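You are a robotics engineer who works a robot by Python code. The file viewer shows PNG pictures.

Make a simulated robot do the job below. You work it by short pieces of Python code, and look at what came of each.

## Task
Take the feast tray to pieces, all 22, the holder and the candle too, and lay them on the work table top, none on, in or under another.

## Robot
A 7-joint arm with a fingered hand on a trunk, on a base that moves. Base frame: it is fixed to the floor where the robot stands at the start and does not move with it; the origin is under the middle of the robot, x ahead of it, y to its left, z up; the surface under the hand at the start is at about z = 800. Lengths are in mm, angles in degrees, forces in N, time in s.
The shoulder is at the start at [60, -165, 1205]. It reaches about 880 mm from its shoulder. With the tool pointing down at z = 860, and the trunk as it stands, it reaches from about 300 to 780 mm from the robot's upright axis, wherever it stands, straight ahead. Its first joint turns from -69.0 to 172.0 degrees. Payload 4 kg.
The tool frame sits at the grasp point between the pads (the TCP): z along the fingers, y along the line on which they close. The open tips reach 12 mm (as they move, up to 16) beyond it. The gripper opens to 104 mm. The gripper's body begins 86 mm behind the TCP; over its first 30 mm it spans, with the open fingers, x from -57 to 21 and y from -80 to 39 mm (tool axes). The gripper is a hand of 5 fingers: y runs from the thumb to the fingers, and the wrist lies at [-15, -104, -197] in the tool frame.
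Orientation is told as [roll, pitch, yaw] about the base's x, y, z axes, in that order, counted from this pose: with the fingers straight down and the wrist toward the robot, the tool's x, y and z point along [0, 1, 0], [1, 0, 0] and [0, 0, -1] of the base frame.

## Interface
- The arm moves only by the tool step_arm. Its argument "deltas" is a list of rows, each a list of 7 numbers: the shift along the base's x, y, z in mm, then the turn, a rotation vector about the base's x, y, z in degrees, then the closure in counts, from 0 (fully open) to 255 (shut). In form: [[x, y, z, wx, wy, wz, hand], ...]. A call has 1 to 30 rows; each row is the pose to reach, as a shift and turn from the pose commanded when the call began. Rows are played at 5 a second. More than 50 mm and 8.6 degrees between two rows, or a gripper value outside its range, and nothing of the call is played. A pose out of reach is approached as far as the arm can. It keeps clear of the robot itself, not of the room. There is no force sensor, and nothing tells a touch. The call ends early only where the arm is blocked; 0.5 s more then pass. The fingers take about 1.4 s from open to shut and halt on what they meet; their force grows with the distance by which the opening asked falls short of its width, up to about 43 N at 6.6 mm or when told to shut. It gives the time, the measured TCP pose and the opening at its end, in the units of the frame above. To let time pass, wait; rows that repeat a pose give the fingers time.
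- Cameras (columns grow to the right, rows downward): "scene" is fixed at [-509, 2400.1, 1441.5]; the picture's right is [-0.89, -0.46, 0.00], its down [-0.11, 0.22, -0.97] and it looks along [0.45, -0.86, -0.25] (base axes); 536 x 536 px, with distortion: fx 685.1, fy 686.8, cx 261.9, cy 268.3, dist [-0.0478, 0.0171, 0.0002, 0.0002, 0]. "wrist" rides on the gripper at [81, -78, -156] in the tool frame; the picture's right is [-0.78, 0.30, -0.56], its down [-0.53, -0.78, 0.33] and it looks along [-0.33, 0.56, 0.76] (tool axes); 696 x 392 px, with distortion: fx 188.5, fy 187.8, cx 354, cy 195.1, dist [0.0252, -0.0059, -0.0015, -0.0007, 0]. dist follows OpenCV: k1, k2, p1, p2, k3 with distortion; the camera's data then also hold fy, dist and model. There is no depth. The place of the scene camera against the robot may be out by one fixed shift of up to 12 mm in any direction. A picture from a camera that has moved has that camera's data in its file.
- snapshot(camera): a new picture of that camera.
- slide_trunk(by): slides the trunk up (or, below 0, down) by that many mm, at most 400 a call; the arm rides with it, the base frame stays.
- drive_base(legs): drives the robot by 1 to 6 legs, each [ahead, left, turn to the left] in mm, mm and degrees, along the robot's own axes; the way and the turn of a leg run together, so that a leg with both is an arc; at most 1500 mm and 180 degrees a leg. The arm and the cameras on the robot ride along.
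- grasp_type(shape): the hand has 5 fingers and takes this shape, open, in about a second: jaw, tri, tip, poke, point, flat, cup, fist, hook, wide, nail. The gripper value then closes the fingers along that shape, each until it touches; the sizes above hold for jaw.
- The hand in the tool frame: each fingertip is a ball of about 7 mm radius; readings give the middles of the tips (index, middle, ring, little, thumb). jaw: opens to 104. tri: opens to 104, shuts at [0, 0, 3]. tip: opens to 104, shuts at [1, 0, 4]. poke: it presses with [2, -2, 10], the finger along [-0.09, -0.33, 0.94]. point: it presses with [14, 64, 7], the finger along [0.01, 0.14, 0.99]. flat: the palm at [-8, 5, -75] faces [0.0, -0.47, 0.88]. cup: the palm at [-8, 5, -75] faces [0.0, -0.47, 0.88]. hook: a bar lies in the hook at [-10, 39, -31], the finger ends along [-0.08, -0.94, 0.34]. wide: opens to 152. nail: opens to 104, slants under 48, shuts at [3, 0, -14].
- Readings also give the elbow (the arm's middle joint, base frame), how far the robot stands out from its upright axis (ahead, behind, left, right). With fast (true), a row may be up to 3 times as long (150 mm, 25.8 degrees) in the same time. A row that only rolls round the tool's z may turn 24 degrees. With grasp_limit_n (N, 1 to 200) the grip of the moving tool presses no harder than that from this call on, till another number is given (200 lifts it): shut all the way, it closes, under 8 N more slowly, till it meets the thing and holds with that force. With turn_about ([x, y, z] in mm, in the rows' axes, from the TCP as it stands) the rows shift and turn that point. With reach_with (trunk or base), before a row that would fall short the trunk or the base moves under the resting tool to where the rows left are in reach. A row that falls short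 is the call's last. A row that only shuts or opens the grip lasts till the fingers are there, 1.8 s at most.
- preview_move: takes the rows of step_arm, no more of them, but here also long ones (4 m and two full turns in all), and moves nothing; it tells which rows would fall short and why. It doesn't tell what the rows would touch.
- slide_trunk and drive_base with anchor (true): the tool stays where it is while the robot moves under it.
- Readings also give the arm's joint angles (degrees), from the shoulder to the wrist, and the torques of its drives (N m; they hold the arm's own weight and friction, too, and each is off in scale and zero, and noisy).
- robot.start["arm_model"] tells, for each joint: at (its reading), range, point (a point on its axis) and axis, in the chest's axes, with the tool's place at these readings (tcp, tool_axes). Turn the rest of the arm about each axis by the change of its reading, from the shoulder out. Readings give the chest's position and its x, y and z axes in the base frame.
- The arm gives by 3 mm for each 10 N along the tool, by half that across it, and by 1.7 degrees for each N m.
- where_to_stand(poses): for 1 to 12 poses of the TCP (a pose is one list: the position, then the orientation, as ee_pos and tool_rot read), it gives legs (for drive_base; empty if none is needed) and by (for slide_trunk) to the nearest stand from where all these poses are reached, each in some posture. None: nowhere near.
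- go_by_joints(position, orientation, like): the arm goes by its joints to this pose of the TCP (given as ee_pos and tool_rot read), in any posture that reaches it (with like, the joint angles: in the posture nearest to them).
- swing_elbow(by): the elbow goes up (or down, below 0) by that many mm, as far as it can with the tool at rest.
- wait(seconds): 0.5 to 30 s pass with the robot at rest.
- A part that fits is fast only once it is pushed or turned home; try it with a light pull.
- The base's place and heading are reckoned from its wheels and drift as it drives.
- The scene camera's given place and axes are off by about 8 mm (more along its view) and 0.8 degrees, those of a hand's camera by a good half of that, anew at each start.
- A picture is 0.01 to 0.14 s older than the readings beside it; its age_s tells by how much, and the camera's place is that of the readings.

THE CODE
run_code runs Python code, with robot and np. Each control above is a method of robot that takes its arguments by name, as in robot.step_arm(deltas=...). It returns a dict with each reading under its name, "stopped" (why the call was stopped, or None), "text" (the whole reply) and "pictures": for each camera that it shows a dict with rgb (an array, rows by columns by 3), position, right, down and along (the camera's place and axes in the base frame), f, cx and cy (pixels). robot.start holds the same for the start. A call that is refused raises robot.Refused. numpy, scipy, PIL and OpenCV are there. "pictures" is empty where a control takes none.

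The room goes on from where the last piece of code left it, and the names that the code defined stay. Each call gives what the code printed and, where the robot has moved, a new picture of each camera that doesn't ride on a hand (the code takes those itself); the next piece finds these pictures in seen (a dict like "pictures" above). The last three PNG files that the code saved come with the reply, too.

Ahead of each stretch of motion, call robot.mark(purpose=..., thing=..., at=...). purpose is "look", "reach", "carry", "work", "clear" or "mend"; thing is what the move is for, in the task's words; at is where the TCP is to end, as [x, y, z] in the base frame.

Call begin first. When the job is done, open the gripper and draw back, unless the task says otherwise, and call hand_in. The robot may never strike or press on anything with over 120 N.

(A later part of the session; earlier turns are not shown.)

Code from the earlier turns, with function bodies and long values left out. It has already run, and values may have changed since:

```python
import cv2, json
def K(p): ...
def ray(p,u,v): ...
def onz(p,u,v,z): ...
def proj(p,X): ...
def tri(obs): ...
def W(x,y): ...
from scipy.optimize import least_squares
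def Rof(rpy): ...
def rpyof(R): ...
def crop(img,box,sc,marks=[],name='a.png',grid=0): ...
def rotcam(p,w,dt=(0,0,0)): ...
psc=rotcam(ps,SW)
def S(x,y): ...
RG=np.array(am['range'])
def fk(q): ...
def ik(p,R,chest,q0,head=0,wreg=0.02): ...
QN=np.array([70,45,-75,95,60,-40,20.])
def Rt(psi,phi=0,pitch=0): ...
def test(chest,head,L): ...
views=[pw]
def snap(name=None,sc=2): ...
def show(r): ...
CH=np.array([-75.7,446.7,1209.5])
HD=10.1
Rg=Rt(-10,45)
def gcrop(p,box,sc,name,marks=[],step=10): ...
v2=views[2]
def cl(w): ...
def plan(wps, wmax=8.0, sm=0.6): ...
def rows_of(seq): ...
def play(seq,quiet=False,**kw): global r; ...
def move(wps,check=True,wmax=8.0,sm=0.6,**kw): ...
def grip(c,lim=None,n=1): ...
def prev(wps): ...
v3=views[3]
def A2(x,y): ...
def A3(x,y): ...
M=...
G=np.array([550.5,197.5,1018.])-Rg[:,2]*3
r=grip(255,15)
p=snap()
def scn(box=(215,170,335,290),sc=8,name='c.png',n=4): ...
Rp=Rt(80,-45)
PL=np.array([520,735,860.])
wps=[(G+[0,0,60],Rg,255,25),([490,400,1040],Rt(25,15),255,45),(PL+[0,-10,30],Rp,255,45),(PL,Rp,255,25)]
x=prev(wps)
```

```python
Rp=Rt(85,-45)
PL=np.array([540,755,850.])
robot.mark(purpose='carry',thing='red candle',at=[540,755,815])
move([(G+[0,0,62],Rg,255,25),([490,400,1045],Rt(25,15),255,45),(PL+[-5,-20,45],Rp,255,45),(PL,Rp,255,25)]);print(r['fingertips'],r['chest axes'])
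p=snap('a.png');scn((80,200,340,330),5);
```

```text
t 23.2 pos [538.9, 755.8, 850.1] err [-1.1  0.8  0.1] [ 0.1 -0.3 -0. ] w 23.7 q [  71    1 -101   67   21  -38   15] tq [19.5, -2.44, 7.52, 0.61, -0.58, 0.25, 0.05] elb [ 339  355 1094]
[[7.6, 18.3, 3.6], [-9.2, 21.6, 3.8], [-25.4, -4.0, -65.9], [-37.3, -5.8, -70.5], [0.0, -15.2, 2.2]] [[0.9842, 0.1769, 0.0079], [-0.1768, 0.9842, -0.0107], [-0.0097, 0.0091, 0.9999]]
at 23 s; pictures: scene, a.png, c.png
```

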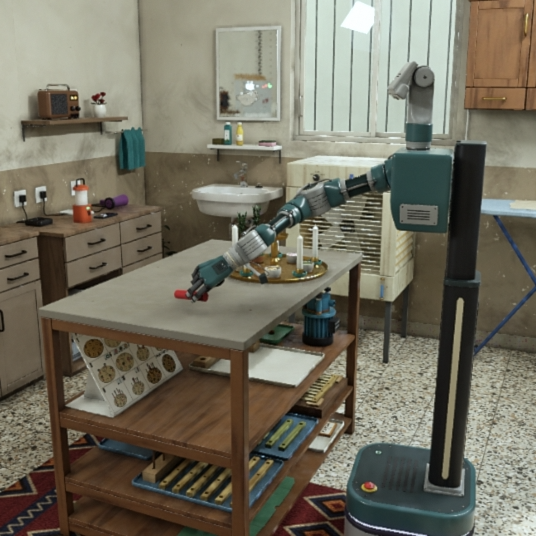

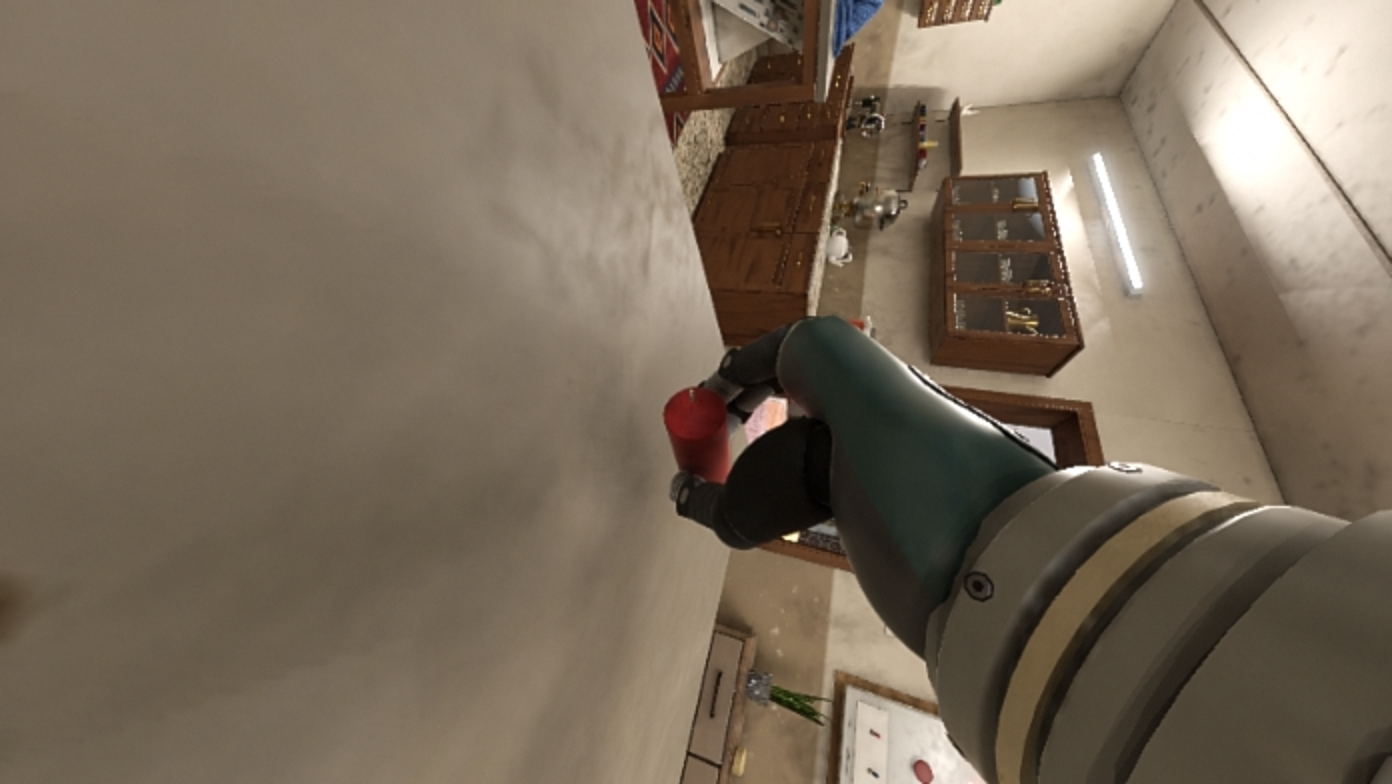

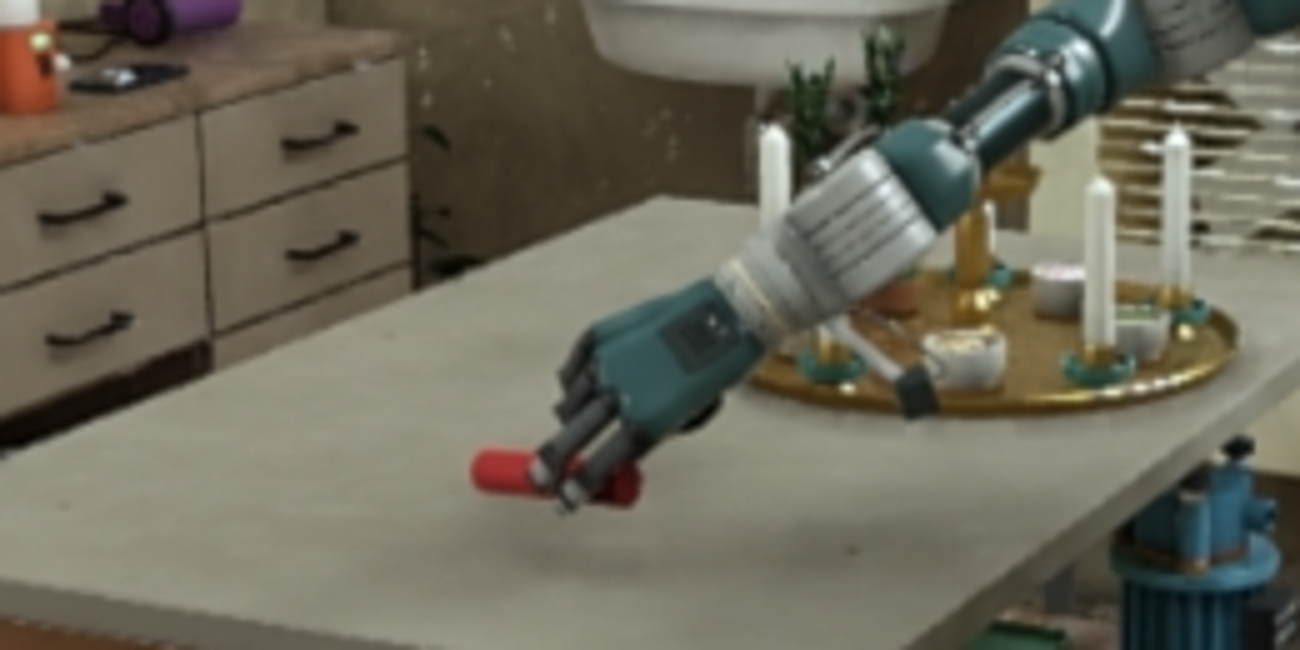

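```python
v6=views[-1];print(len(views),v6['position'])
print(tri([(v2,387/2-.25,331/2-.25),(v3,385/2-.25,314/2-.25),(v6,727/2-.25,347/2-.25)]))
print(tri([(v2,280/2-.25,657/2-.25),(v3,256/2-.25,678/2-.25),(v6,-2,607/2)]))
gcrop(v6,(300,140,420,320),6,'a.png',proj(v6,np.array(r['ee_pos'])+np.array(r['fingertips'])@Rof(r['tool_rot']).T))
a=scn((160,260,230,320),16)
Tp=np.array(r['ee_pos'])+np.array(r['fingertips'])@Rof(r['tool_rot']).T
crop(a,(160,260,230,320),16,np.vstack([proj(psc,Tp[:2]),proj(psc,np.array(r['ee_pos'])+[[-45,4,-3],[70,-6,-3]])]),'c.png');
```

```text
7 [365.8 691.9 900.9]
(array([1223.10124727, 1351.99556249,  596.17336819]), [11.0, 9.0, 5.5])
(array([403.0678812 , 664.58286844, 800.01766115]), [2.2, 1.6, 3.7])
at 23 s; pictures: a.png, c.png
```

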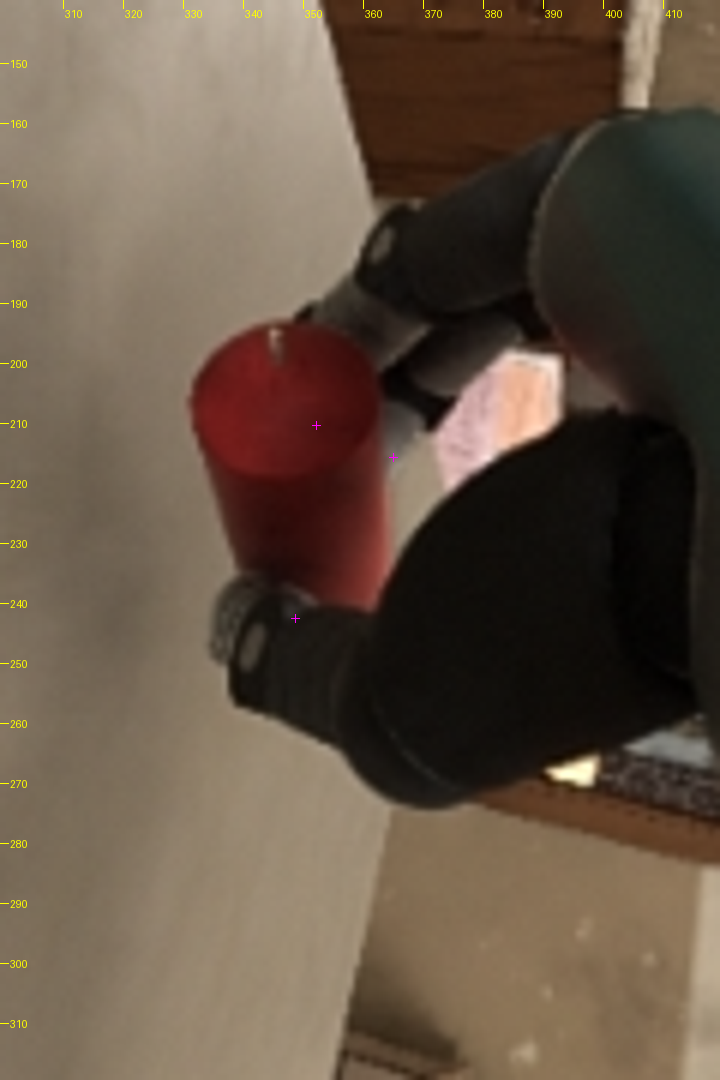

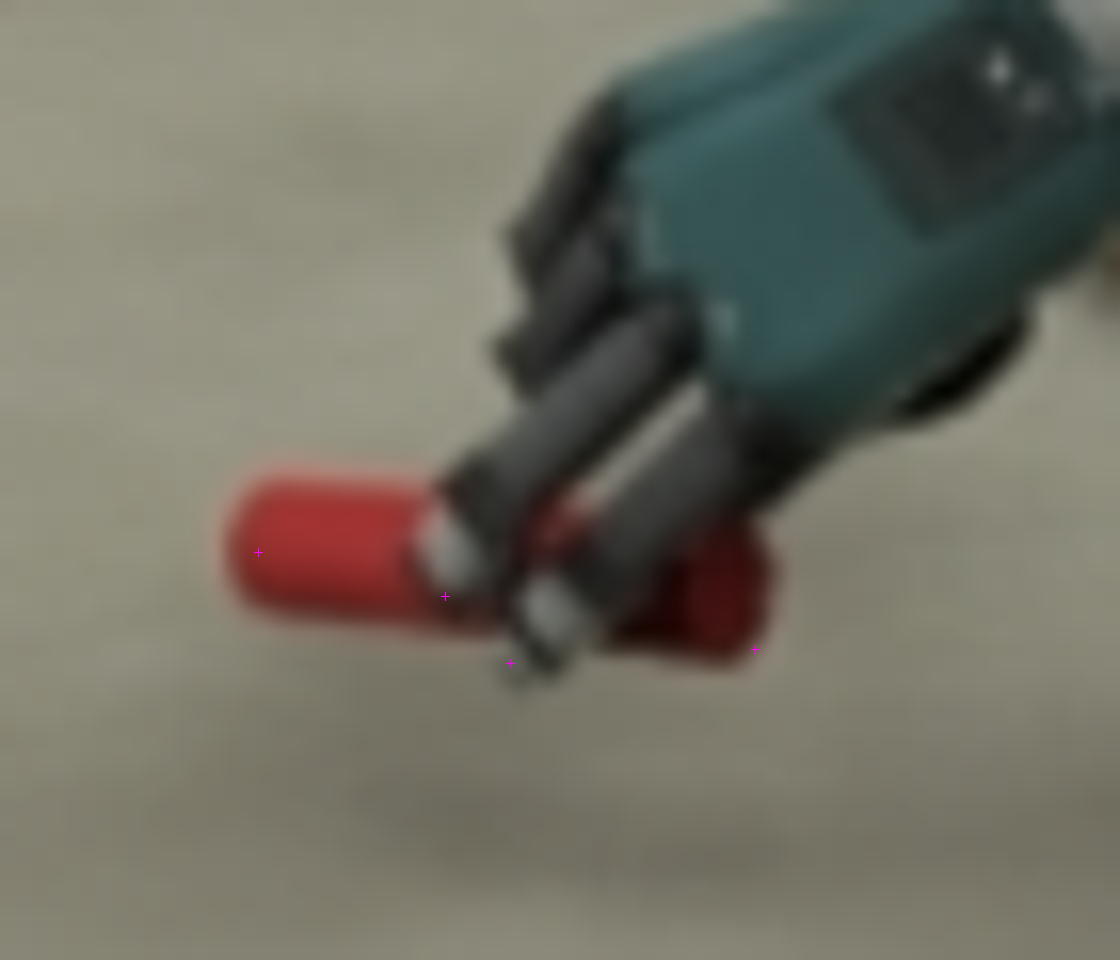

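```python
move([([540,755,822],Rp,255,15),([540,755,815.5],Rp,255,5)]);print(r['fingertips'])
p=snap();gcrop(p,(280,140,420,320),6,'a.png');scn((160,270,230,330),14);
```

```text
t 24.7 pos [540.0, 755.5, 817.5] err [0.  0.5 2. ] [ 0.2 -0.4 -0.1] w 23.4 q [ 66  -1 -99  62  16 -35  14] tq [16.31, -2.03, 5.74, 1.1, -0.3, 0.28, 0.12] elb [ 328  366 1061]
[[8.4, 18.4, 4.2], [-8.3, 21.9, 3.9], [-25.4, -4.0, -65.9], [-37.3, -5.8, -70.5], [-1.0, -15.6, 2.1]]
at 25 s; pictures: scene, a.png, c.png
```

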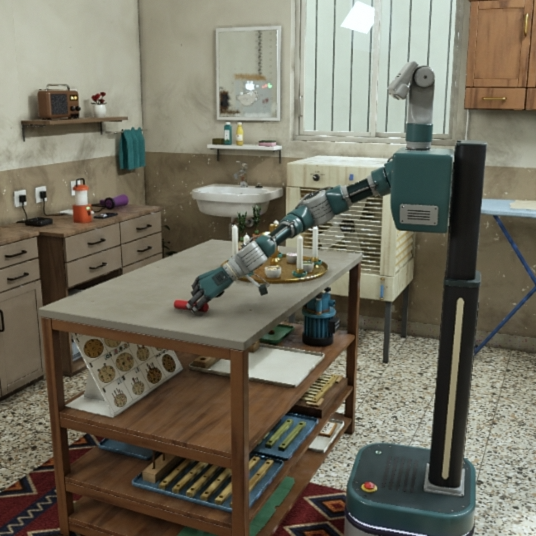

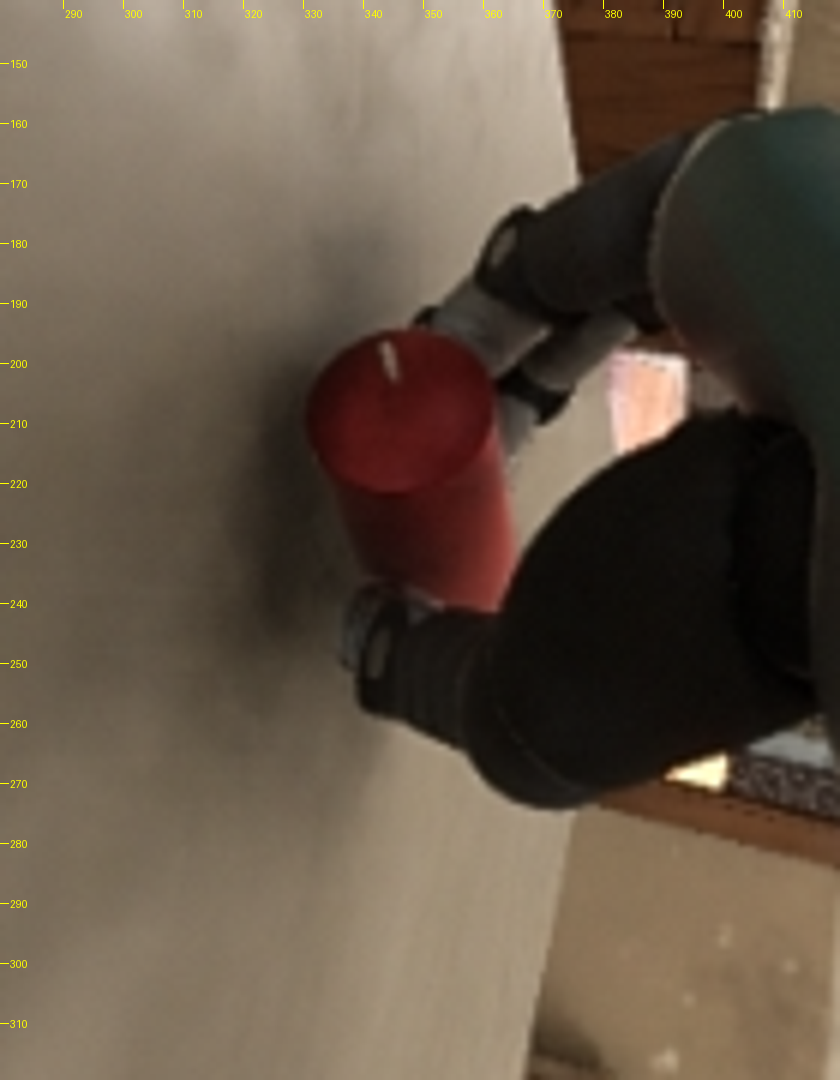

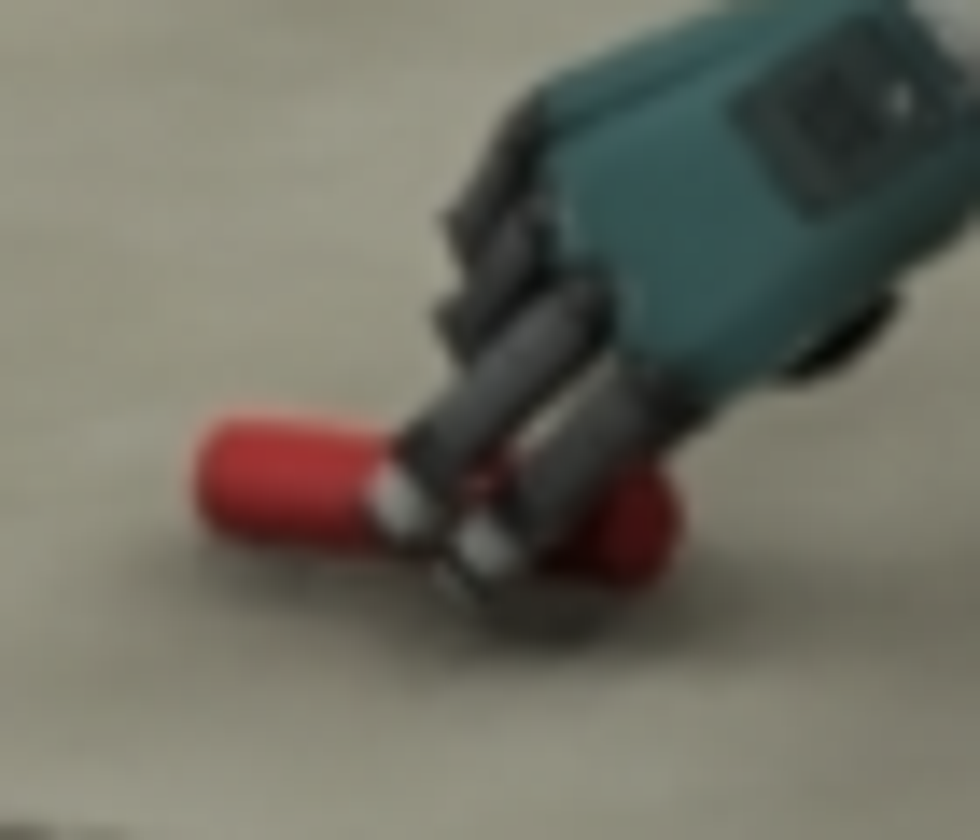

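```python
robot.mark(purpose='clear',thing='red candle',at=[530,745,880])
grip(cl(42));print(r['fingertips'])
p=snap();gcrop(p,(280,140,420,320),6,'a.png')
move([([530,748,880],Rp,cl(48),25)])
p=snap('b.png');a1=scn((160,250,230,330),12);
```

```text
t 26.2 pos [540.2, 755.2, 817.4] err [0.2 0.2 1.9] [ 0.1 -0.  -0.1] w 44.8 q [ 66  -1 -99  61  17 -35  13] tq [16.02, -2.65, 5.96, 1.59, -0.21, 0.46, 0.11] elb [ 324  366 1065]
[[8.6, 30.8, 2.6], [-10.0, 27.8, 3.9], [-24.7, -5.6, -58.9], [-36.3, -8.6, -63.9], [0.4, -29.2, 3.1]]
t 27.5 pos [530.3, 747.8, 880.2] err [ 0.3 -0.2  0.2] [-0.1  0.1 -0.1] w 47.2 q [ 72   4 -96  74  22 -43  10] tq [18.84, -1.16, 7.74, 1.41, -0.59, 0.32, 0.1] elb [ 343  340 1097]
at 27 s; pictures: scene, a.png, b.png, c.png
```

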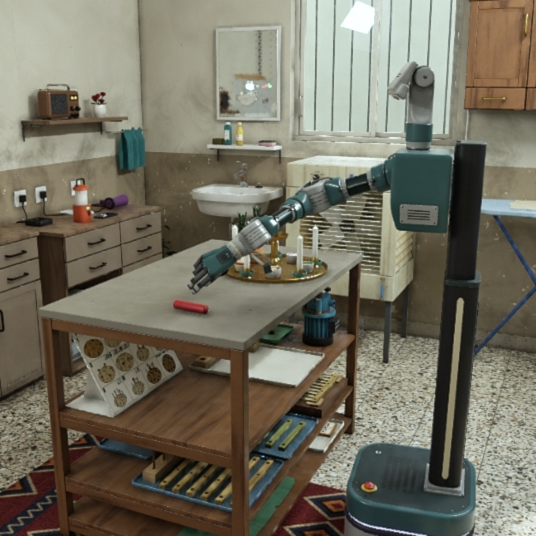

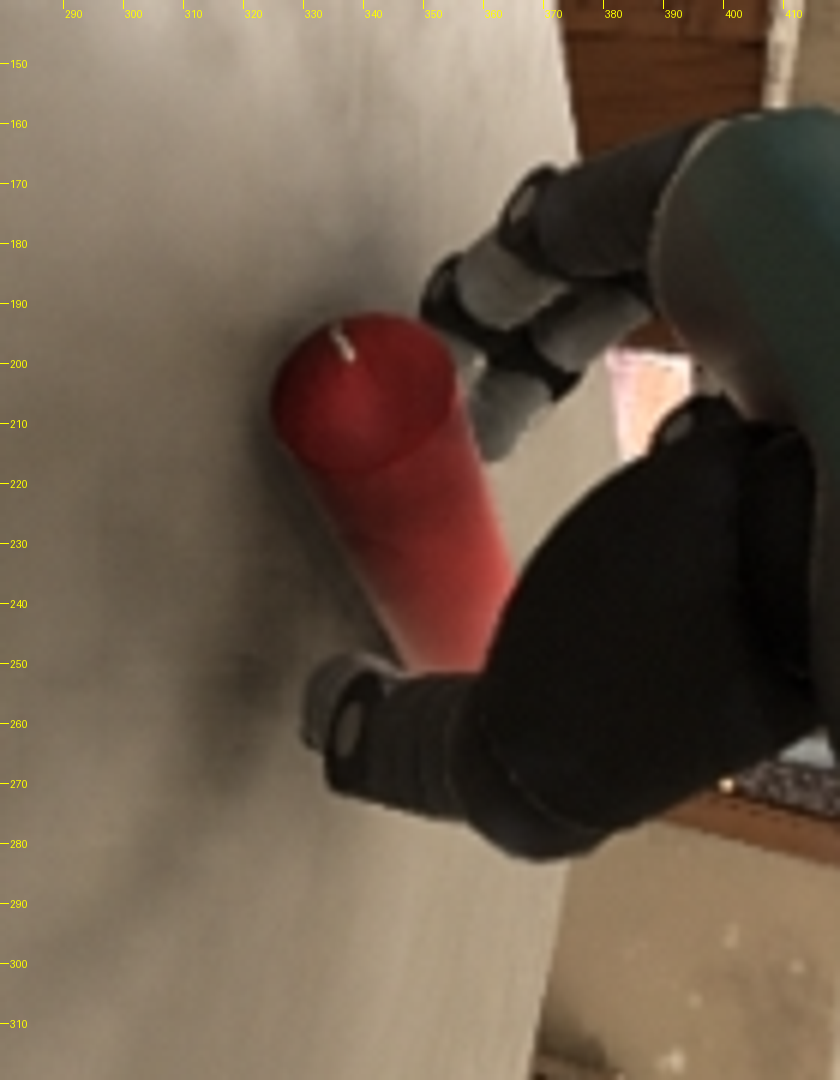

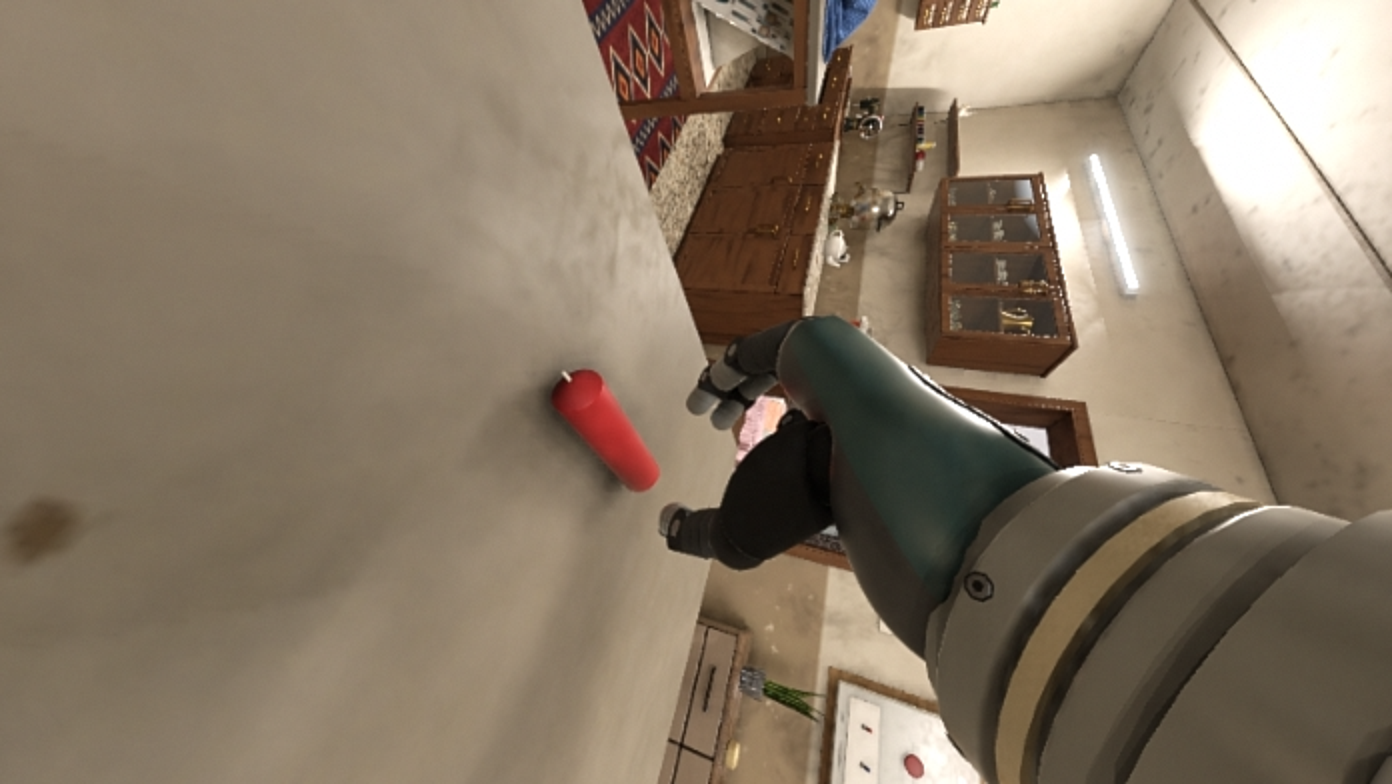

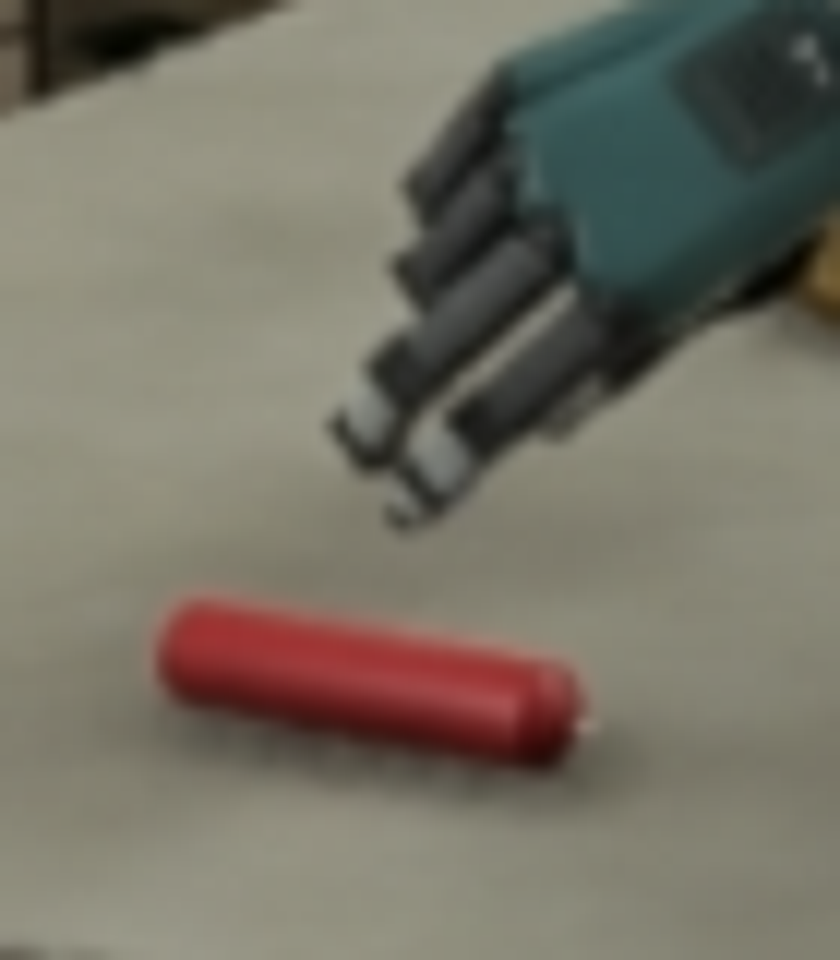

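```python
def hand_spheres(w,shape='tri'):
    h=w/2;S=[]
    def seg(a,b,ra,rb,n=4):
        for s in np.linspace(0,1,n): S.append([*(np.array(a)*(1-s)+np.array(b)*s),ra*(1-s)+rb*s])
    for x in ([8,-10] if shape=='tri' else [6,-11,-28,-45]):
        dz=-18 if x==-45 else 0
        seg((x,h+7,4+dz),(x,h*.8+19,-14+dz),7.5,8.5,3);seg((x,h*.8+19,-14+dz),(x,h*.5+35,-38+dz/2),8.5,10);seg((x,h*.5+35,-38+dz/2),(x,26,-80),10,13)
    if shape=='tri':
        for x in (-28,-46):
            seg((x,24,-80),(x,22,-38),12,10);seg((x,22,-38),(x+5,-7,-55),10,9)
    seg((0,-h-7,3),(0,-h*.6-28,-22),8,10);seg((0,-h*.6-28,-22),(0,-52,-65),10,14);seg((0,-52,-65),(0,-55,-110),14,20)
    for x in (-40,-17,5): seg((x,15,-88),(x*.6-6,-42,-125),18,24)
    seg((-15,-50,-130),(-15,-104,-197),35,45)
    seg((81,-78,-156),(20,-90,-178),24,12)
    return np.array(S)
# obstacles: name -> list of upright cylinders (x,y,r,z0,z1)
XY=dict(A=(586,350),B=(416,274),C=(437,91),D=(616,56),E=(708,216),nuts=(503,308),green=(432,185),pink=(529,79),v1=(645,279),v2=(659,138),c=(551,196))
OB={}
for k in 'ABCDE':
    OB['c'+k]=[(*XY[k],10.5,815,962)];OB['s'+k]=[(*XY[k],29,800,824),(*XY[k],14,800,835)]
for k in('nuts','green','pink'): OB[k]=[(*XY[k],30,800,842)]
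for k in('v1','v2'):
    OB[k]=[(*XY[k],35,800,862),(*XY[k],24,800,880),(*XY[k],16,800,913)];OB['sp'+k[1]]=[(*XY[k],8,900,950),(*XY[k],25,950,1030)]
OB['socket']=[(*XY['c'],19,930,966)];OB['dish']=[(*XY['c'],51,915,940)];OB['stem']=[(*XY['c'],16,800,930),(*XY['c'],27,800,825)]
def dist_cyl(Pn,c):
    dr=np.hypot(Pn[:,0]-c[0],Pn[:,1]-c[1])-c[2];dz=np.maximum(Pn[:,2]-c[4],c[3]-Pn[:,2])
    return np.where((dr>0)|(dz>0),np.hypot(np.maximum(dr,0),np.maximum(dz,0)),np.maximum(dr,dz))
def clear(seq,skip=(),held=None,shape='tri',top=5,arm=True,wheld=None):
    best={};q=np.array(r['joint angles']);mm=999
    for i,(p,R,c) in enumerate(seq):
        S=hand_spheres(wheld if (wheld and c>250) else 104*(1-c/255),shape)
        if held is not None: S=np.vstack([S,held])
        Pn=p+S[:,:3]@R.T;rad=S[:,3]
        if arm:
            q,e,el=ik(p,R,CH,0.7*q+0.3*QN,HD);wr=p+R@np.array([-15,-104,-197.])
            m=np.minimum(q-RG[:,0],RG[:,1]-q).min();mm=min(mm,m if e<1 else -e)
            F=np.array([wr+(el-wr)*s for s in np.linspace(0,1,8)]);Pn=np.vstack([Pn,F]);rad=np.r_[rad,np.linspace(40,55,8)]
        for k,cs in OB.items():
            if k in skip: continue
            d=min((dist_cyl(Pn,cy)-rad).min() for cy in cs)
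            if d<best.get(k,(1e9,))[0]: best[k]=(round(float(d)),i)
        d=(Pn[:,2]-rad-801).min()
        if d<best.get('table',(1e9,))[0]: best['table']=(round(float(d)),i)
    out=sorted(best.items(),key=lambda x:x[1][0])[:top];print(len(seq),'rows',out,'jm',round(mm));return out
CH=np.array(r['chest position'])
Rg=Rt(-10,48);G=np.array([*XY['C'],915.])
wps=[([490,560,1010],Rt(55,-20),cl(55),48),([430,280,1050],Rt(10,30),None,48),(G+[-3,-5,115],Rg,None,45),(G+[-3,-12,80],Rg,None,30)]
clear(plan(wps));clear(plan(wps+[(G,Rg,None,25)]),skip=['cC']);prev(wps+[(G,Rg,None,25)]);
```

```text
20 rows [('cC', (28, 19)), ('cB', (75, 12)), ('table', (75, 0)), ('socket', (86, 15)), ('dish', (90, 15))] jm 22
24 rows [('pink', (62, 23)), ('sC', (65, 23)), ('dish', (71, 23)), ('table', (74, 0)), ('cB', (75, 12))] jm 11
24 every row is in reach
fingertips at the last pose, as now bent (base frame): [[469.0, 95.0, 919.0], [467.0, 83.0, 906.0], [420.0, 36.0, 933.0], [417.0, 23.0, 929.0], [406.0, 99.0, 913.0]]
at 27 s; pictures: scene
```

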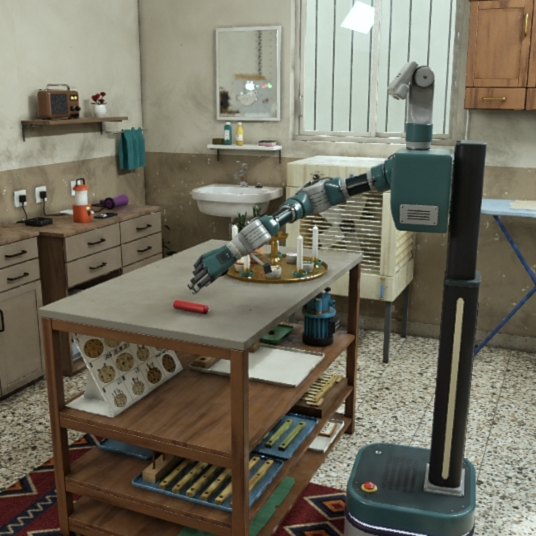

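```python
Rg=Rt(-25,48)
wps=[([490,560,1010],Rt(55,-20),cl(55),48),([430,280,1050],Rt(5,25),None,48),(G+[-3,-5,115],Rg,None,45),(G+[-5,-10,80],Rg,None,30)]
clear(plan(wps+[(G,Rg,None,25)]),skip=['cC'])
robot.mark(purpose='reach',thing='white candle',at=G.tolist())
move(wps)
FT={}
def snapf(name=None):
    p=snap(name);FT[len(views)-1]=dict(r);return p
p=snapf('a.png');gcrop(p,(220,120,440,340),5,'b.png',proj(p,np.array(r['ee_pos'])+np.array(r['fingertips'])@Rof(r['tool_rot']).T));print(len(views)-1)
```

```text
24 rows [('pink', (63, 23)), ('sC', (65, 23)), ('table', (74, 0)), ('cB', (75, 12)), ('dish', (79, 23))] jm 16
t 32.7 pos [430.8, 80.9, 996.0] err [-1.2 -0.1  1. ] [-0.4 -0.   0.1] w 54.2 q [ 76 110 -98 110 122 -14  23] tq [2.81, 4.25, 7.91, -0.49, 0.16, 0.79, -0.06] elb [ -14  -51 1223]
10
at 33 s; pictures: scene, a.png, b.png
```

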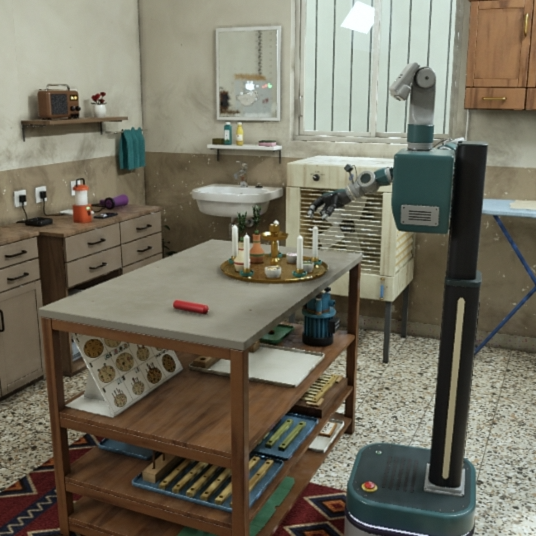

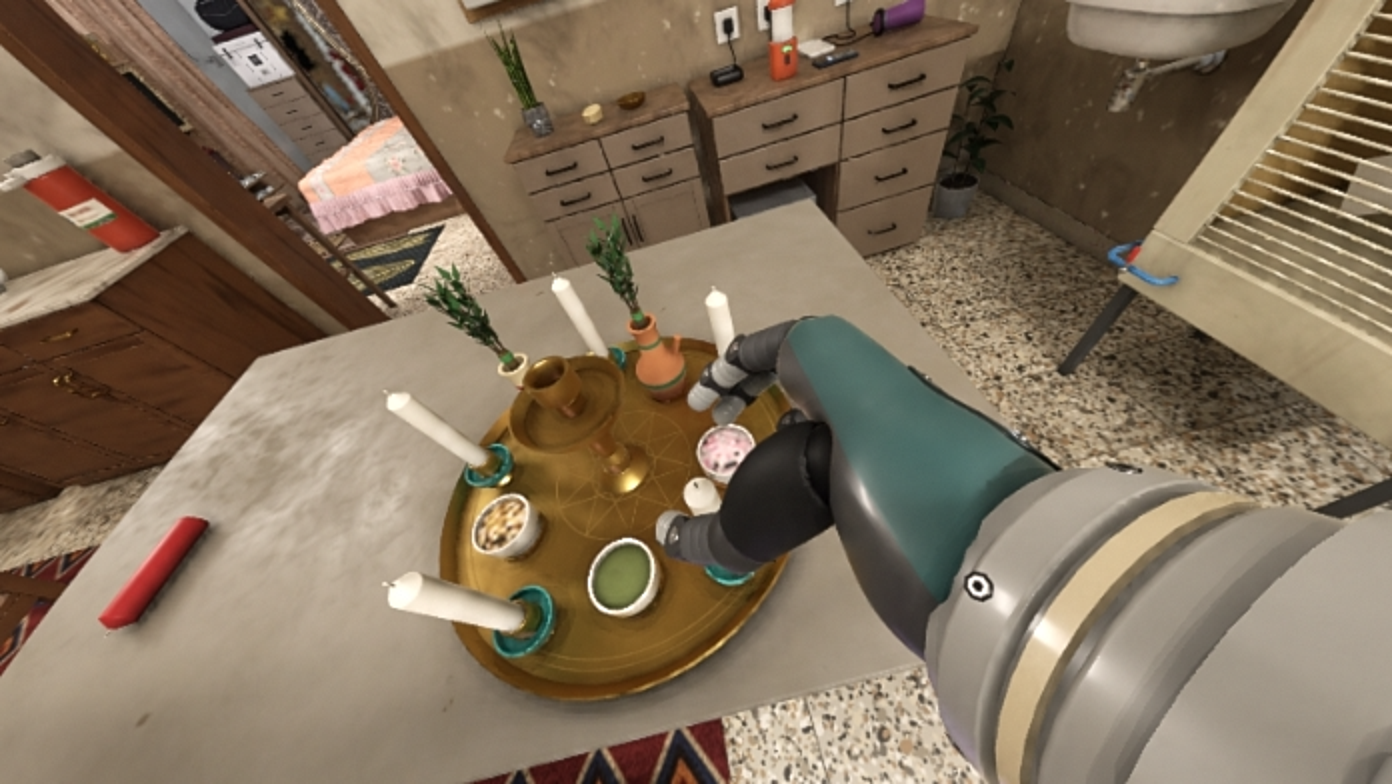

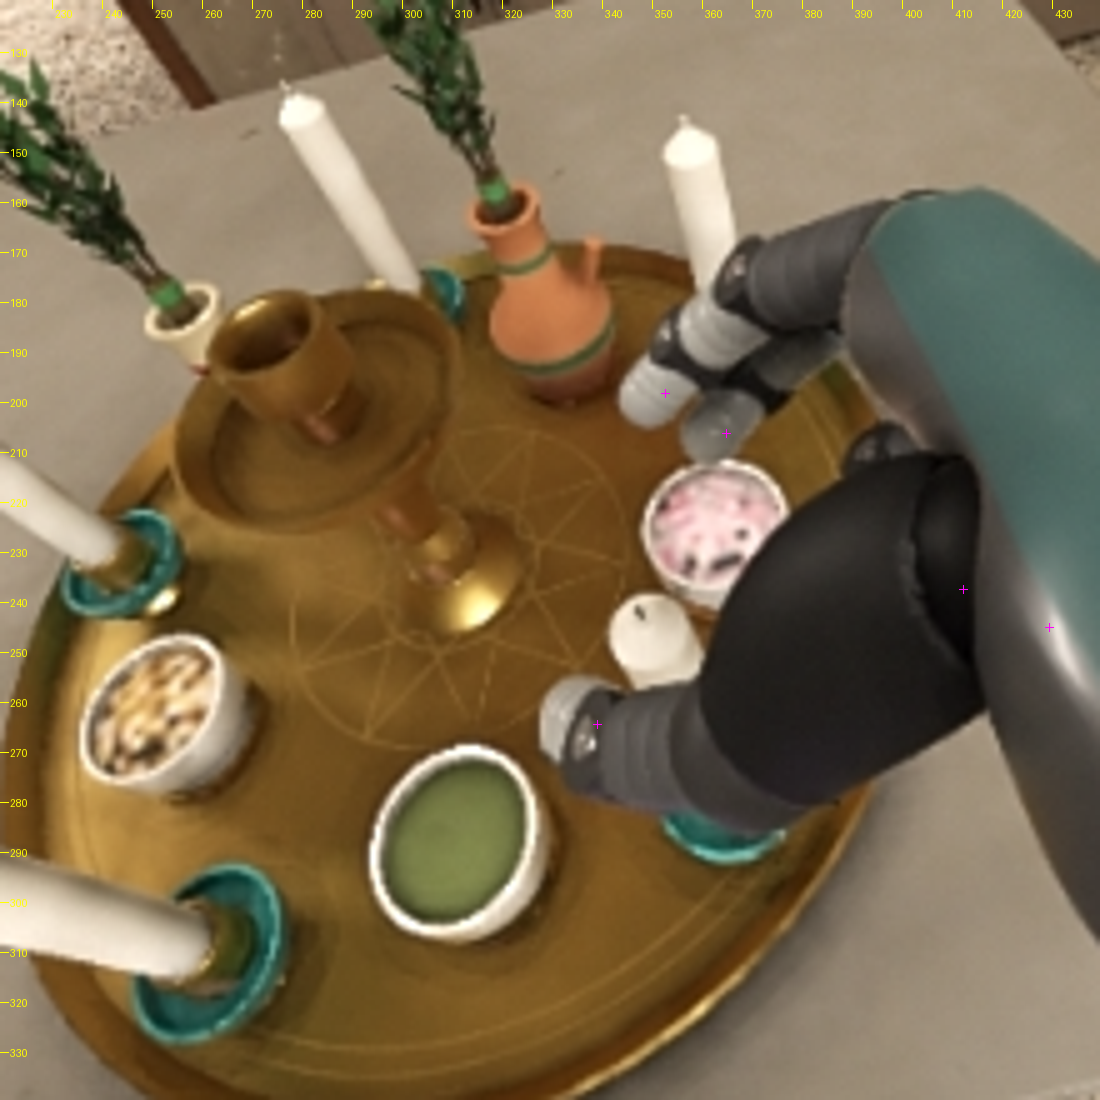

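```python
sift=cv2.SIFT_create(contrastThreshold=0.02)
handmask=np.full((392*2,696*2),255,np.uint8)
cv2.fillPoly(handmask,[np.array([(625,620),(640,480),(670,380),(720,310),(840,300),(1070,450),(1392,500),(1392,784),(910,784),(900,660),(830,560),(700,620)])],0)
FE={}
def feats(i):
    if i not in FE:
        g=cv2.cvtColor(cv2.resize(views[i]['rgb'],None,fx=2,fy=2,interpolation=cv2.INTER_CUBIC),cv2.COLOR_RGB2GRAY)
        k,d=sift.detectAndCompute(g,handmask);FE[i]=(np.array([a.pt for a in k])/2-.25-.125,d)
    return FE[i]
def pairs(i,j):
    a,da=feats(i);b,db=feats(j);out=[]
    for m,n in cv2.BFMatcher().knnMatch(da,db,k=2):
        if m.distance<.72*n.distance:
            o=[(i,*a[m.queryIdx]),(j,*b[m.trainIdx])]
            X,res=tri([(views[v],u,w) for v,u,w in o])
            dd=[(X-views[v]['position'])@views[v]['along'] for v,_,_ in o]
            if min(dd)>100 and max(dd)<6000 and max(np.linalg.norm(proj(views[v],X)[0]-[u,w]) for v,u,w in o)<3: out.append(o)
    return out
TR=[]
for i,j in [(2,3),(2,5),(2,10),(3,10),(5,10),(6,9),(2,9),(3,9),(5,9),(9,10)]:
    t=pairs(i,j);print(i,j,len(t));TR+= [t[k] for k in np.random.default_rng(0).permutation(len(t))[:40]]
gcrop(views[10],(180,95,400,345),5,'a.png')
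```

```text
2 3 1168
2 5 1109
2 10 483
3 10 563
5 10 472
6 9 265
2 9 15
3 9 11
5 9 11
9 10 0
at 33 s; pictures: a.png
```

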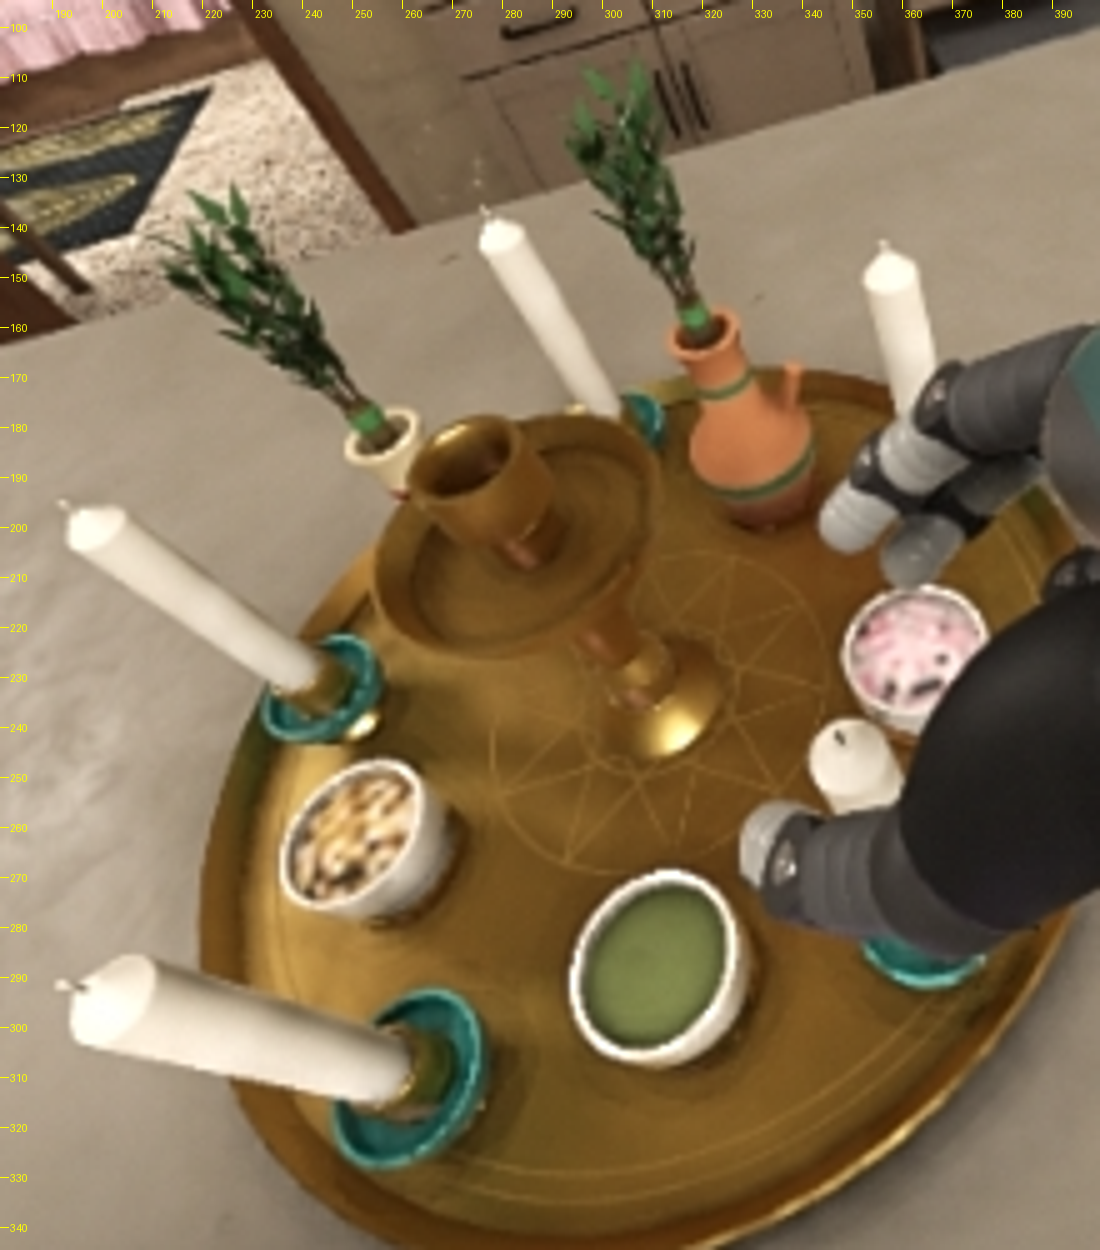

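```python
def a2(x,y): return (2,)+A2(x,y)[1:]
def a3(x,y): return (3,)+A3(x,y)[1:]
def a10(x,y): return (10,180+(x+.5)/5-.5,95+(y+.5)/5-.5)
def full(i,x,y): return (i,x/2-.25,y/2-.25)
MAN={'Awick':[a2(88,330),a3(74,381),a10(62,503)],'Bwick':[a2(50,990),a3(47,1230),a10(60,985)],'Cwick':[a2(822,1003),a3(1107,1266),a10(839,734)],'Ewick':[a2(547,50),a3(609,53),a10(484,210)],
'nuts':[a2(283,686),a3(302,806),a10(352,835)],'green':[a2(560,975),a3(659,1168),a10(656,965)],'pink':[a2(905,675),a3(1055,794),a10(917,650)],
'As':[a2(270,472),a3(275,551),a10(320,688)],'Bs':[a2(294,995),a3(330,1186),a10(408,1078)],
'v2':[a2(749,234),a3(848,272),a10(704,336)],'band2':[a2(745,231),a3(848,264),a10(693,316)],
'spot':[full(2,280,657),full(3,256,678),full(9,42,530),full(10,143,719)],
'cornerL':[full(2,387,331),full(3,385,314),full(9,707,360),full(10,258,357)],
'star':[a2(487,768),a3(540,903),a10(568,860)]}
r10=FT[10]
def ftw(rr,k): return np.array(rr['ee_pos'])+Rof(rr['tool_rot'])@np.array(rr['fingertips'][k])
FO=[(10,ftw(r10,0),a10(846,525)[1:]),(10,ftw(r10,1),a10(912,560)[1:])]
def BA(TR,MAN,FO,sig_f=1.0):
    tr=TR+list(MAN.values());wt=[1.]*len(TR)+[1.5]*len(MAN)
    ids=sorted({o[0] for t in tr for o in t}|{f[0] for f in FO})
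    und={}
    def nrm(v,u,w): return cv2.undistortPoints(np.array([[[u,w]]],float),K(views[v]),np.array(views[v]['dist'],float))[0,0]
    obs=np.array([[k,ids.index(o[0]),*nrm(*o),wt[k]] for k,t in enumerate(tr) for o in t]);ki=obs[:,0].astype(int);vi=obs[:,1].astype(int)
    def cams(x): return {v:rotcam(views[v],x[:3]+x[6+6*n:9+6*n],x[3:6]+x[9+6*n:12+6*n]) for n,v in enumerate(ids)}
    def f(x,ret=False):
        C=cams(x);Ms=np.array([np.stack([C[v]['right'],C[v]['down'],C[v]['along']],1) for v in ids]);Os=np.array([C[v]['position'] for v in ids])
        d=np.einsum('nij,nj->ni',Ms[vi],np.c_[obs[:,2:4],np.ones(len(obs))]);d/=np.linalg.norm(d,axis=1)[:,None]
        Mx=np.eye(3)-d[:,:,None]*d[:,None,:];ww=np.ones(len(obs))
        for it in range(2):
            A=np.zeros((len(tr),3,3));b=np.zeros((len(tr),3));np.add.at(A,ki,Mx*ww[:,None,None]);np.add.at(b,ki,np.einsum('nij,nj->ni',Mx,Os[vi])*ww[:,None])
            X=np.linalg.solve(A,b[:,:,None])[:,:,0];ww=1e5/np.sum((X[ki]-Os[vi])**2,1)
        c=np.einsum('nji,nj->ni',Ms[vi],X[ki]-Os[vi]);e=(c[:,:2]/c[:,2:]-obs[:,2:4])*188*obs[:,4:5]/0.4
        ef=np.array([(proj(C[v],Xf)[0]-np.array(uv))/sig_f for v,Xf,uv in FO]).ravel()
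        pv=(x[6:].reshape(-1,6)/np.array([.12,.12,.12,.6,.6,.6])).ravel()
        if ret: return X[len(TR):],e,ef
        return np.r_[e.ravel(),ef,pv,x[:3]/.4,x[3:6]/3.5]
    s=least_squares(f,np.zeros(6+6*len(ids)),loss='soft_l1',f_scale=2)
    X,e,ef=f(s.x,True);cov=np.linalg.inv(s.jac.T@s.jac)
    print('cam',s.x[:6].round(2),'sd',np.sqrt(np.diag(cov))[:6].round(2),'rms',np.sqrt((e**2).mean())*.4,'ft',ef.round(1));print(s.x[6:].reshape(-1,6).round(2))
    for k,Xk in zip(MAN,X): print(k,Xk.round(1))
    return s.x[:6]
CAL=BA(TR,MAN,FO)
```

```text
cam [-0.62  0.5   0.35  1.17 -3.38 -4.33] sd [0.15 0.07 0.16 0.93 1.05 2.05] rms 0.5189826669244696 ft [ 0.9 -0.4 -0.3  0.3]
[[ 0.07 -0.04  0.    0.19 -0.58  0.32]
 [-0.05  0.04  0.01  0.1  -0.08  0.26]
 [-0.03 -0.01 -0.04 -0.43  0.14 -0.29]
 [-0.03  0.08  0.22 -0.06 -0.12 -0.09]
 [-0.11 -0.05  0.01 -0.06  0.19 -0.04]
 [ 0.09  0.02 -0.12  0.27  0.31 -0.27]]
Awick [585.6 353.2 961.4]
Bwick [415.6 276.3 962.1]
Cwick [435.5  90.5 960.3]
Ewick [712.2 215.1 960.7]
nuts [500.9 308.6 835.6]
green [429.1 183.3 835.8]
pink [525.8  75.9 837. ]
As [585.5 354.3 820.5]
Bs [413.2 275.5 824.1]
v2 [663. 137. 906.]
band2 [654.4 136.  923.9]
spot [401.2 665.3 798.6]
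cornerL [1195.8 1272.3  620. ]
star [485.2 233.4 803.8]
at 33 s; pictures: none, as the robot has not moved
```

```python
for o in MAN['cornerL']: print(o,onz(rotcam(views[o[0]],CAL[:3],CAL[3:]),o[1],o[2],800))
MAN['cornerL']=[MAN['cornerL'][i] for i in (0,1,3)]
del MAN['v2']
CAL=BA(TR,MAN,FO)
def cam(i): return rotcam(views[i],CAL[:3],CAL[3:])
```

```text
(2, 193.25, 165.25) [975.75114088 939.77057676 800.        ]
(3, 192.25, 156.75) [978.10065687 940.61277138 800.        ]
(9, 353.25, 179.75) [690.50254213 924.6327744  800.        ]
(10, 128.75, 178.25) [975.88434933 931.70616324 800.        ]
cam [-0.35  0.5   0.35  0.99 -1.71 -4.24] sd [0.15 0.07 0.16 0.94 1.02 2.05] rms 0.2909940766677256 ft [ 1.2 -0.8  0.  -0.1]
[[ 0.03 -0.03  0.02  0.02 -0.37  0.28]
 [-0.07  0.05  0.03  0.18 -0.14 -0.03]
 [-0.05  0.   -0.03 -0.35  0.17 -0.46]
 [ 0.04  0.09  0.14 -0.03 -0.1  -0.05]
 [-0.04 -0.03 -0.06 -0.18  0.31  0.23]
 [ 0.07 -0.04 -0.05  0.39  0.07 -0.1 ]]
Awick [584.9 352.2 962.6]
Bwick [415.6 276.  962.3]
Cwick [435.3  90.9 960.3]
Ewick [710.6 214.6 962.4]
nuts [501.  308.  836.9]
green [429.4 183.4 836.5]
pink [525.7  76.3 838. ]
As [585.3 353.4 822.5]
Bs [413.7 275.3 824.9]
band2 [653.4 136.  925.2]
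spot [402.2 664.3 799.1]
cornerL [980.1 940.3 800.5]
star [485.5 233.3 805. ]
at 33 s; pictures: none, as the robot has not moved
```

```python
XY.update(A=(585,352.5),B=(415,275.7),C=(435.3,90.9),E=(710.6,214.6),nuts=(501,308),green=(429.4,183.4),pink=(525.7,76.3))
def gp(xy,z,R,off=0): 
    n=np.cross(R[:,1],[0,0,1.]);n/=np.linalg.norm(n);n*=np.sign(n@R[:,2])
    return np.array([*xy,z])-R[:,2]*4-n*off
G=gp(XY['C'],910,Rg,1.0)
robot.mark(purpose='reach',thing='white candle',at=G.round().tolist())
move([(G+[0,0,25],Rg,cl(44),35),(G,Rg,cl(36),20)])
grip(255,12);print(r['fingertips'])
p=snapf();gcrop(p,(280,150,420,320),5,'a.png')
robot.mark(purpose='work',thing='white candle',at=(G+[0,0,30]).round().tolist())
move([(G+[0,0,10],Rg,255,8),(G+[0,0,30],Rg,255,15)]);print(r['fingertips'])
p=snapf();gcrop(p,(280,150,420,320),5,'b.png');scn((255,190,345,290),10);
```

```text
t 34.2 pos [434.9, 87.3, 913.0] err [1.3 0.  0.3] [-0.4  0.1 -0.2] w 34.0 q [  98  106 -128  105  131   -8    6] tq [2.62, -2.59, 7.88, 0.32, -0.06, 0.56, 0.04] elb [   7  -53 1178]
t 35.9 pos [435.0, 87.5, 912.8] err [1.4 0.2 0.1] [-0.5  0.1 -0.2] w 16.1 q [  97  106 -127  105  131   -8    6] tq [3.45, -2.37, 7.63, 0.35, 0.07, 0.53, -0.04] elb [   9  -56 1178]
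[[9.3, 14.7, 3.6], [-8.1, 13.0, 2.8], [-24.8, -7.1, -60.3], [-36.1, -6.8, -67.1], [0.8, -14.9, 2.6]]
t 37.2 pos [434.3, 87.3, 943.5] err [0.7 0.  0.8] [-0.5  0.2 -0.2] w 15.5 q [  85  107 -113  107  127   -9   14] tq [3.1, 1.51, 8.17, 0.44, 0.09, 0.69, 0.02] elb [   4  -57 1201]
[[9.3, 14.7, 3.6], [-9.3, 13.0, 3.7], [-25.2, -4.6, -65.6], [-37.3, -6.3, -70.3], [0.9, -15.4, 2.7]]
at 37 s; pictures: scene, a.png, b.png, c.png
```

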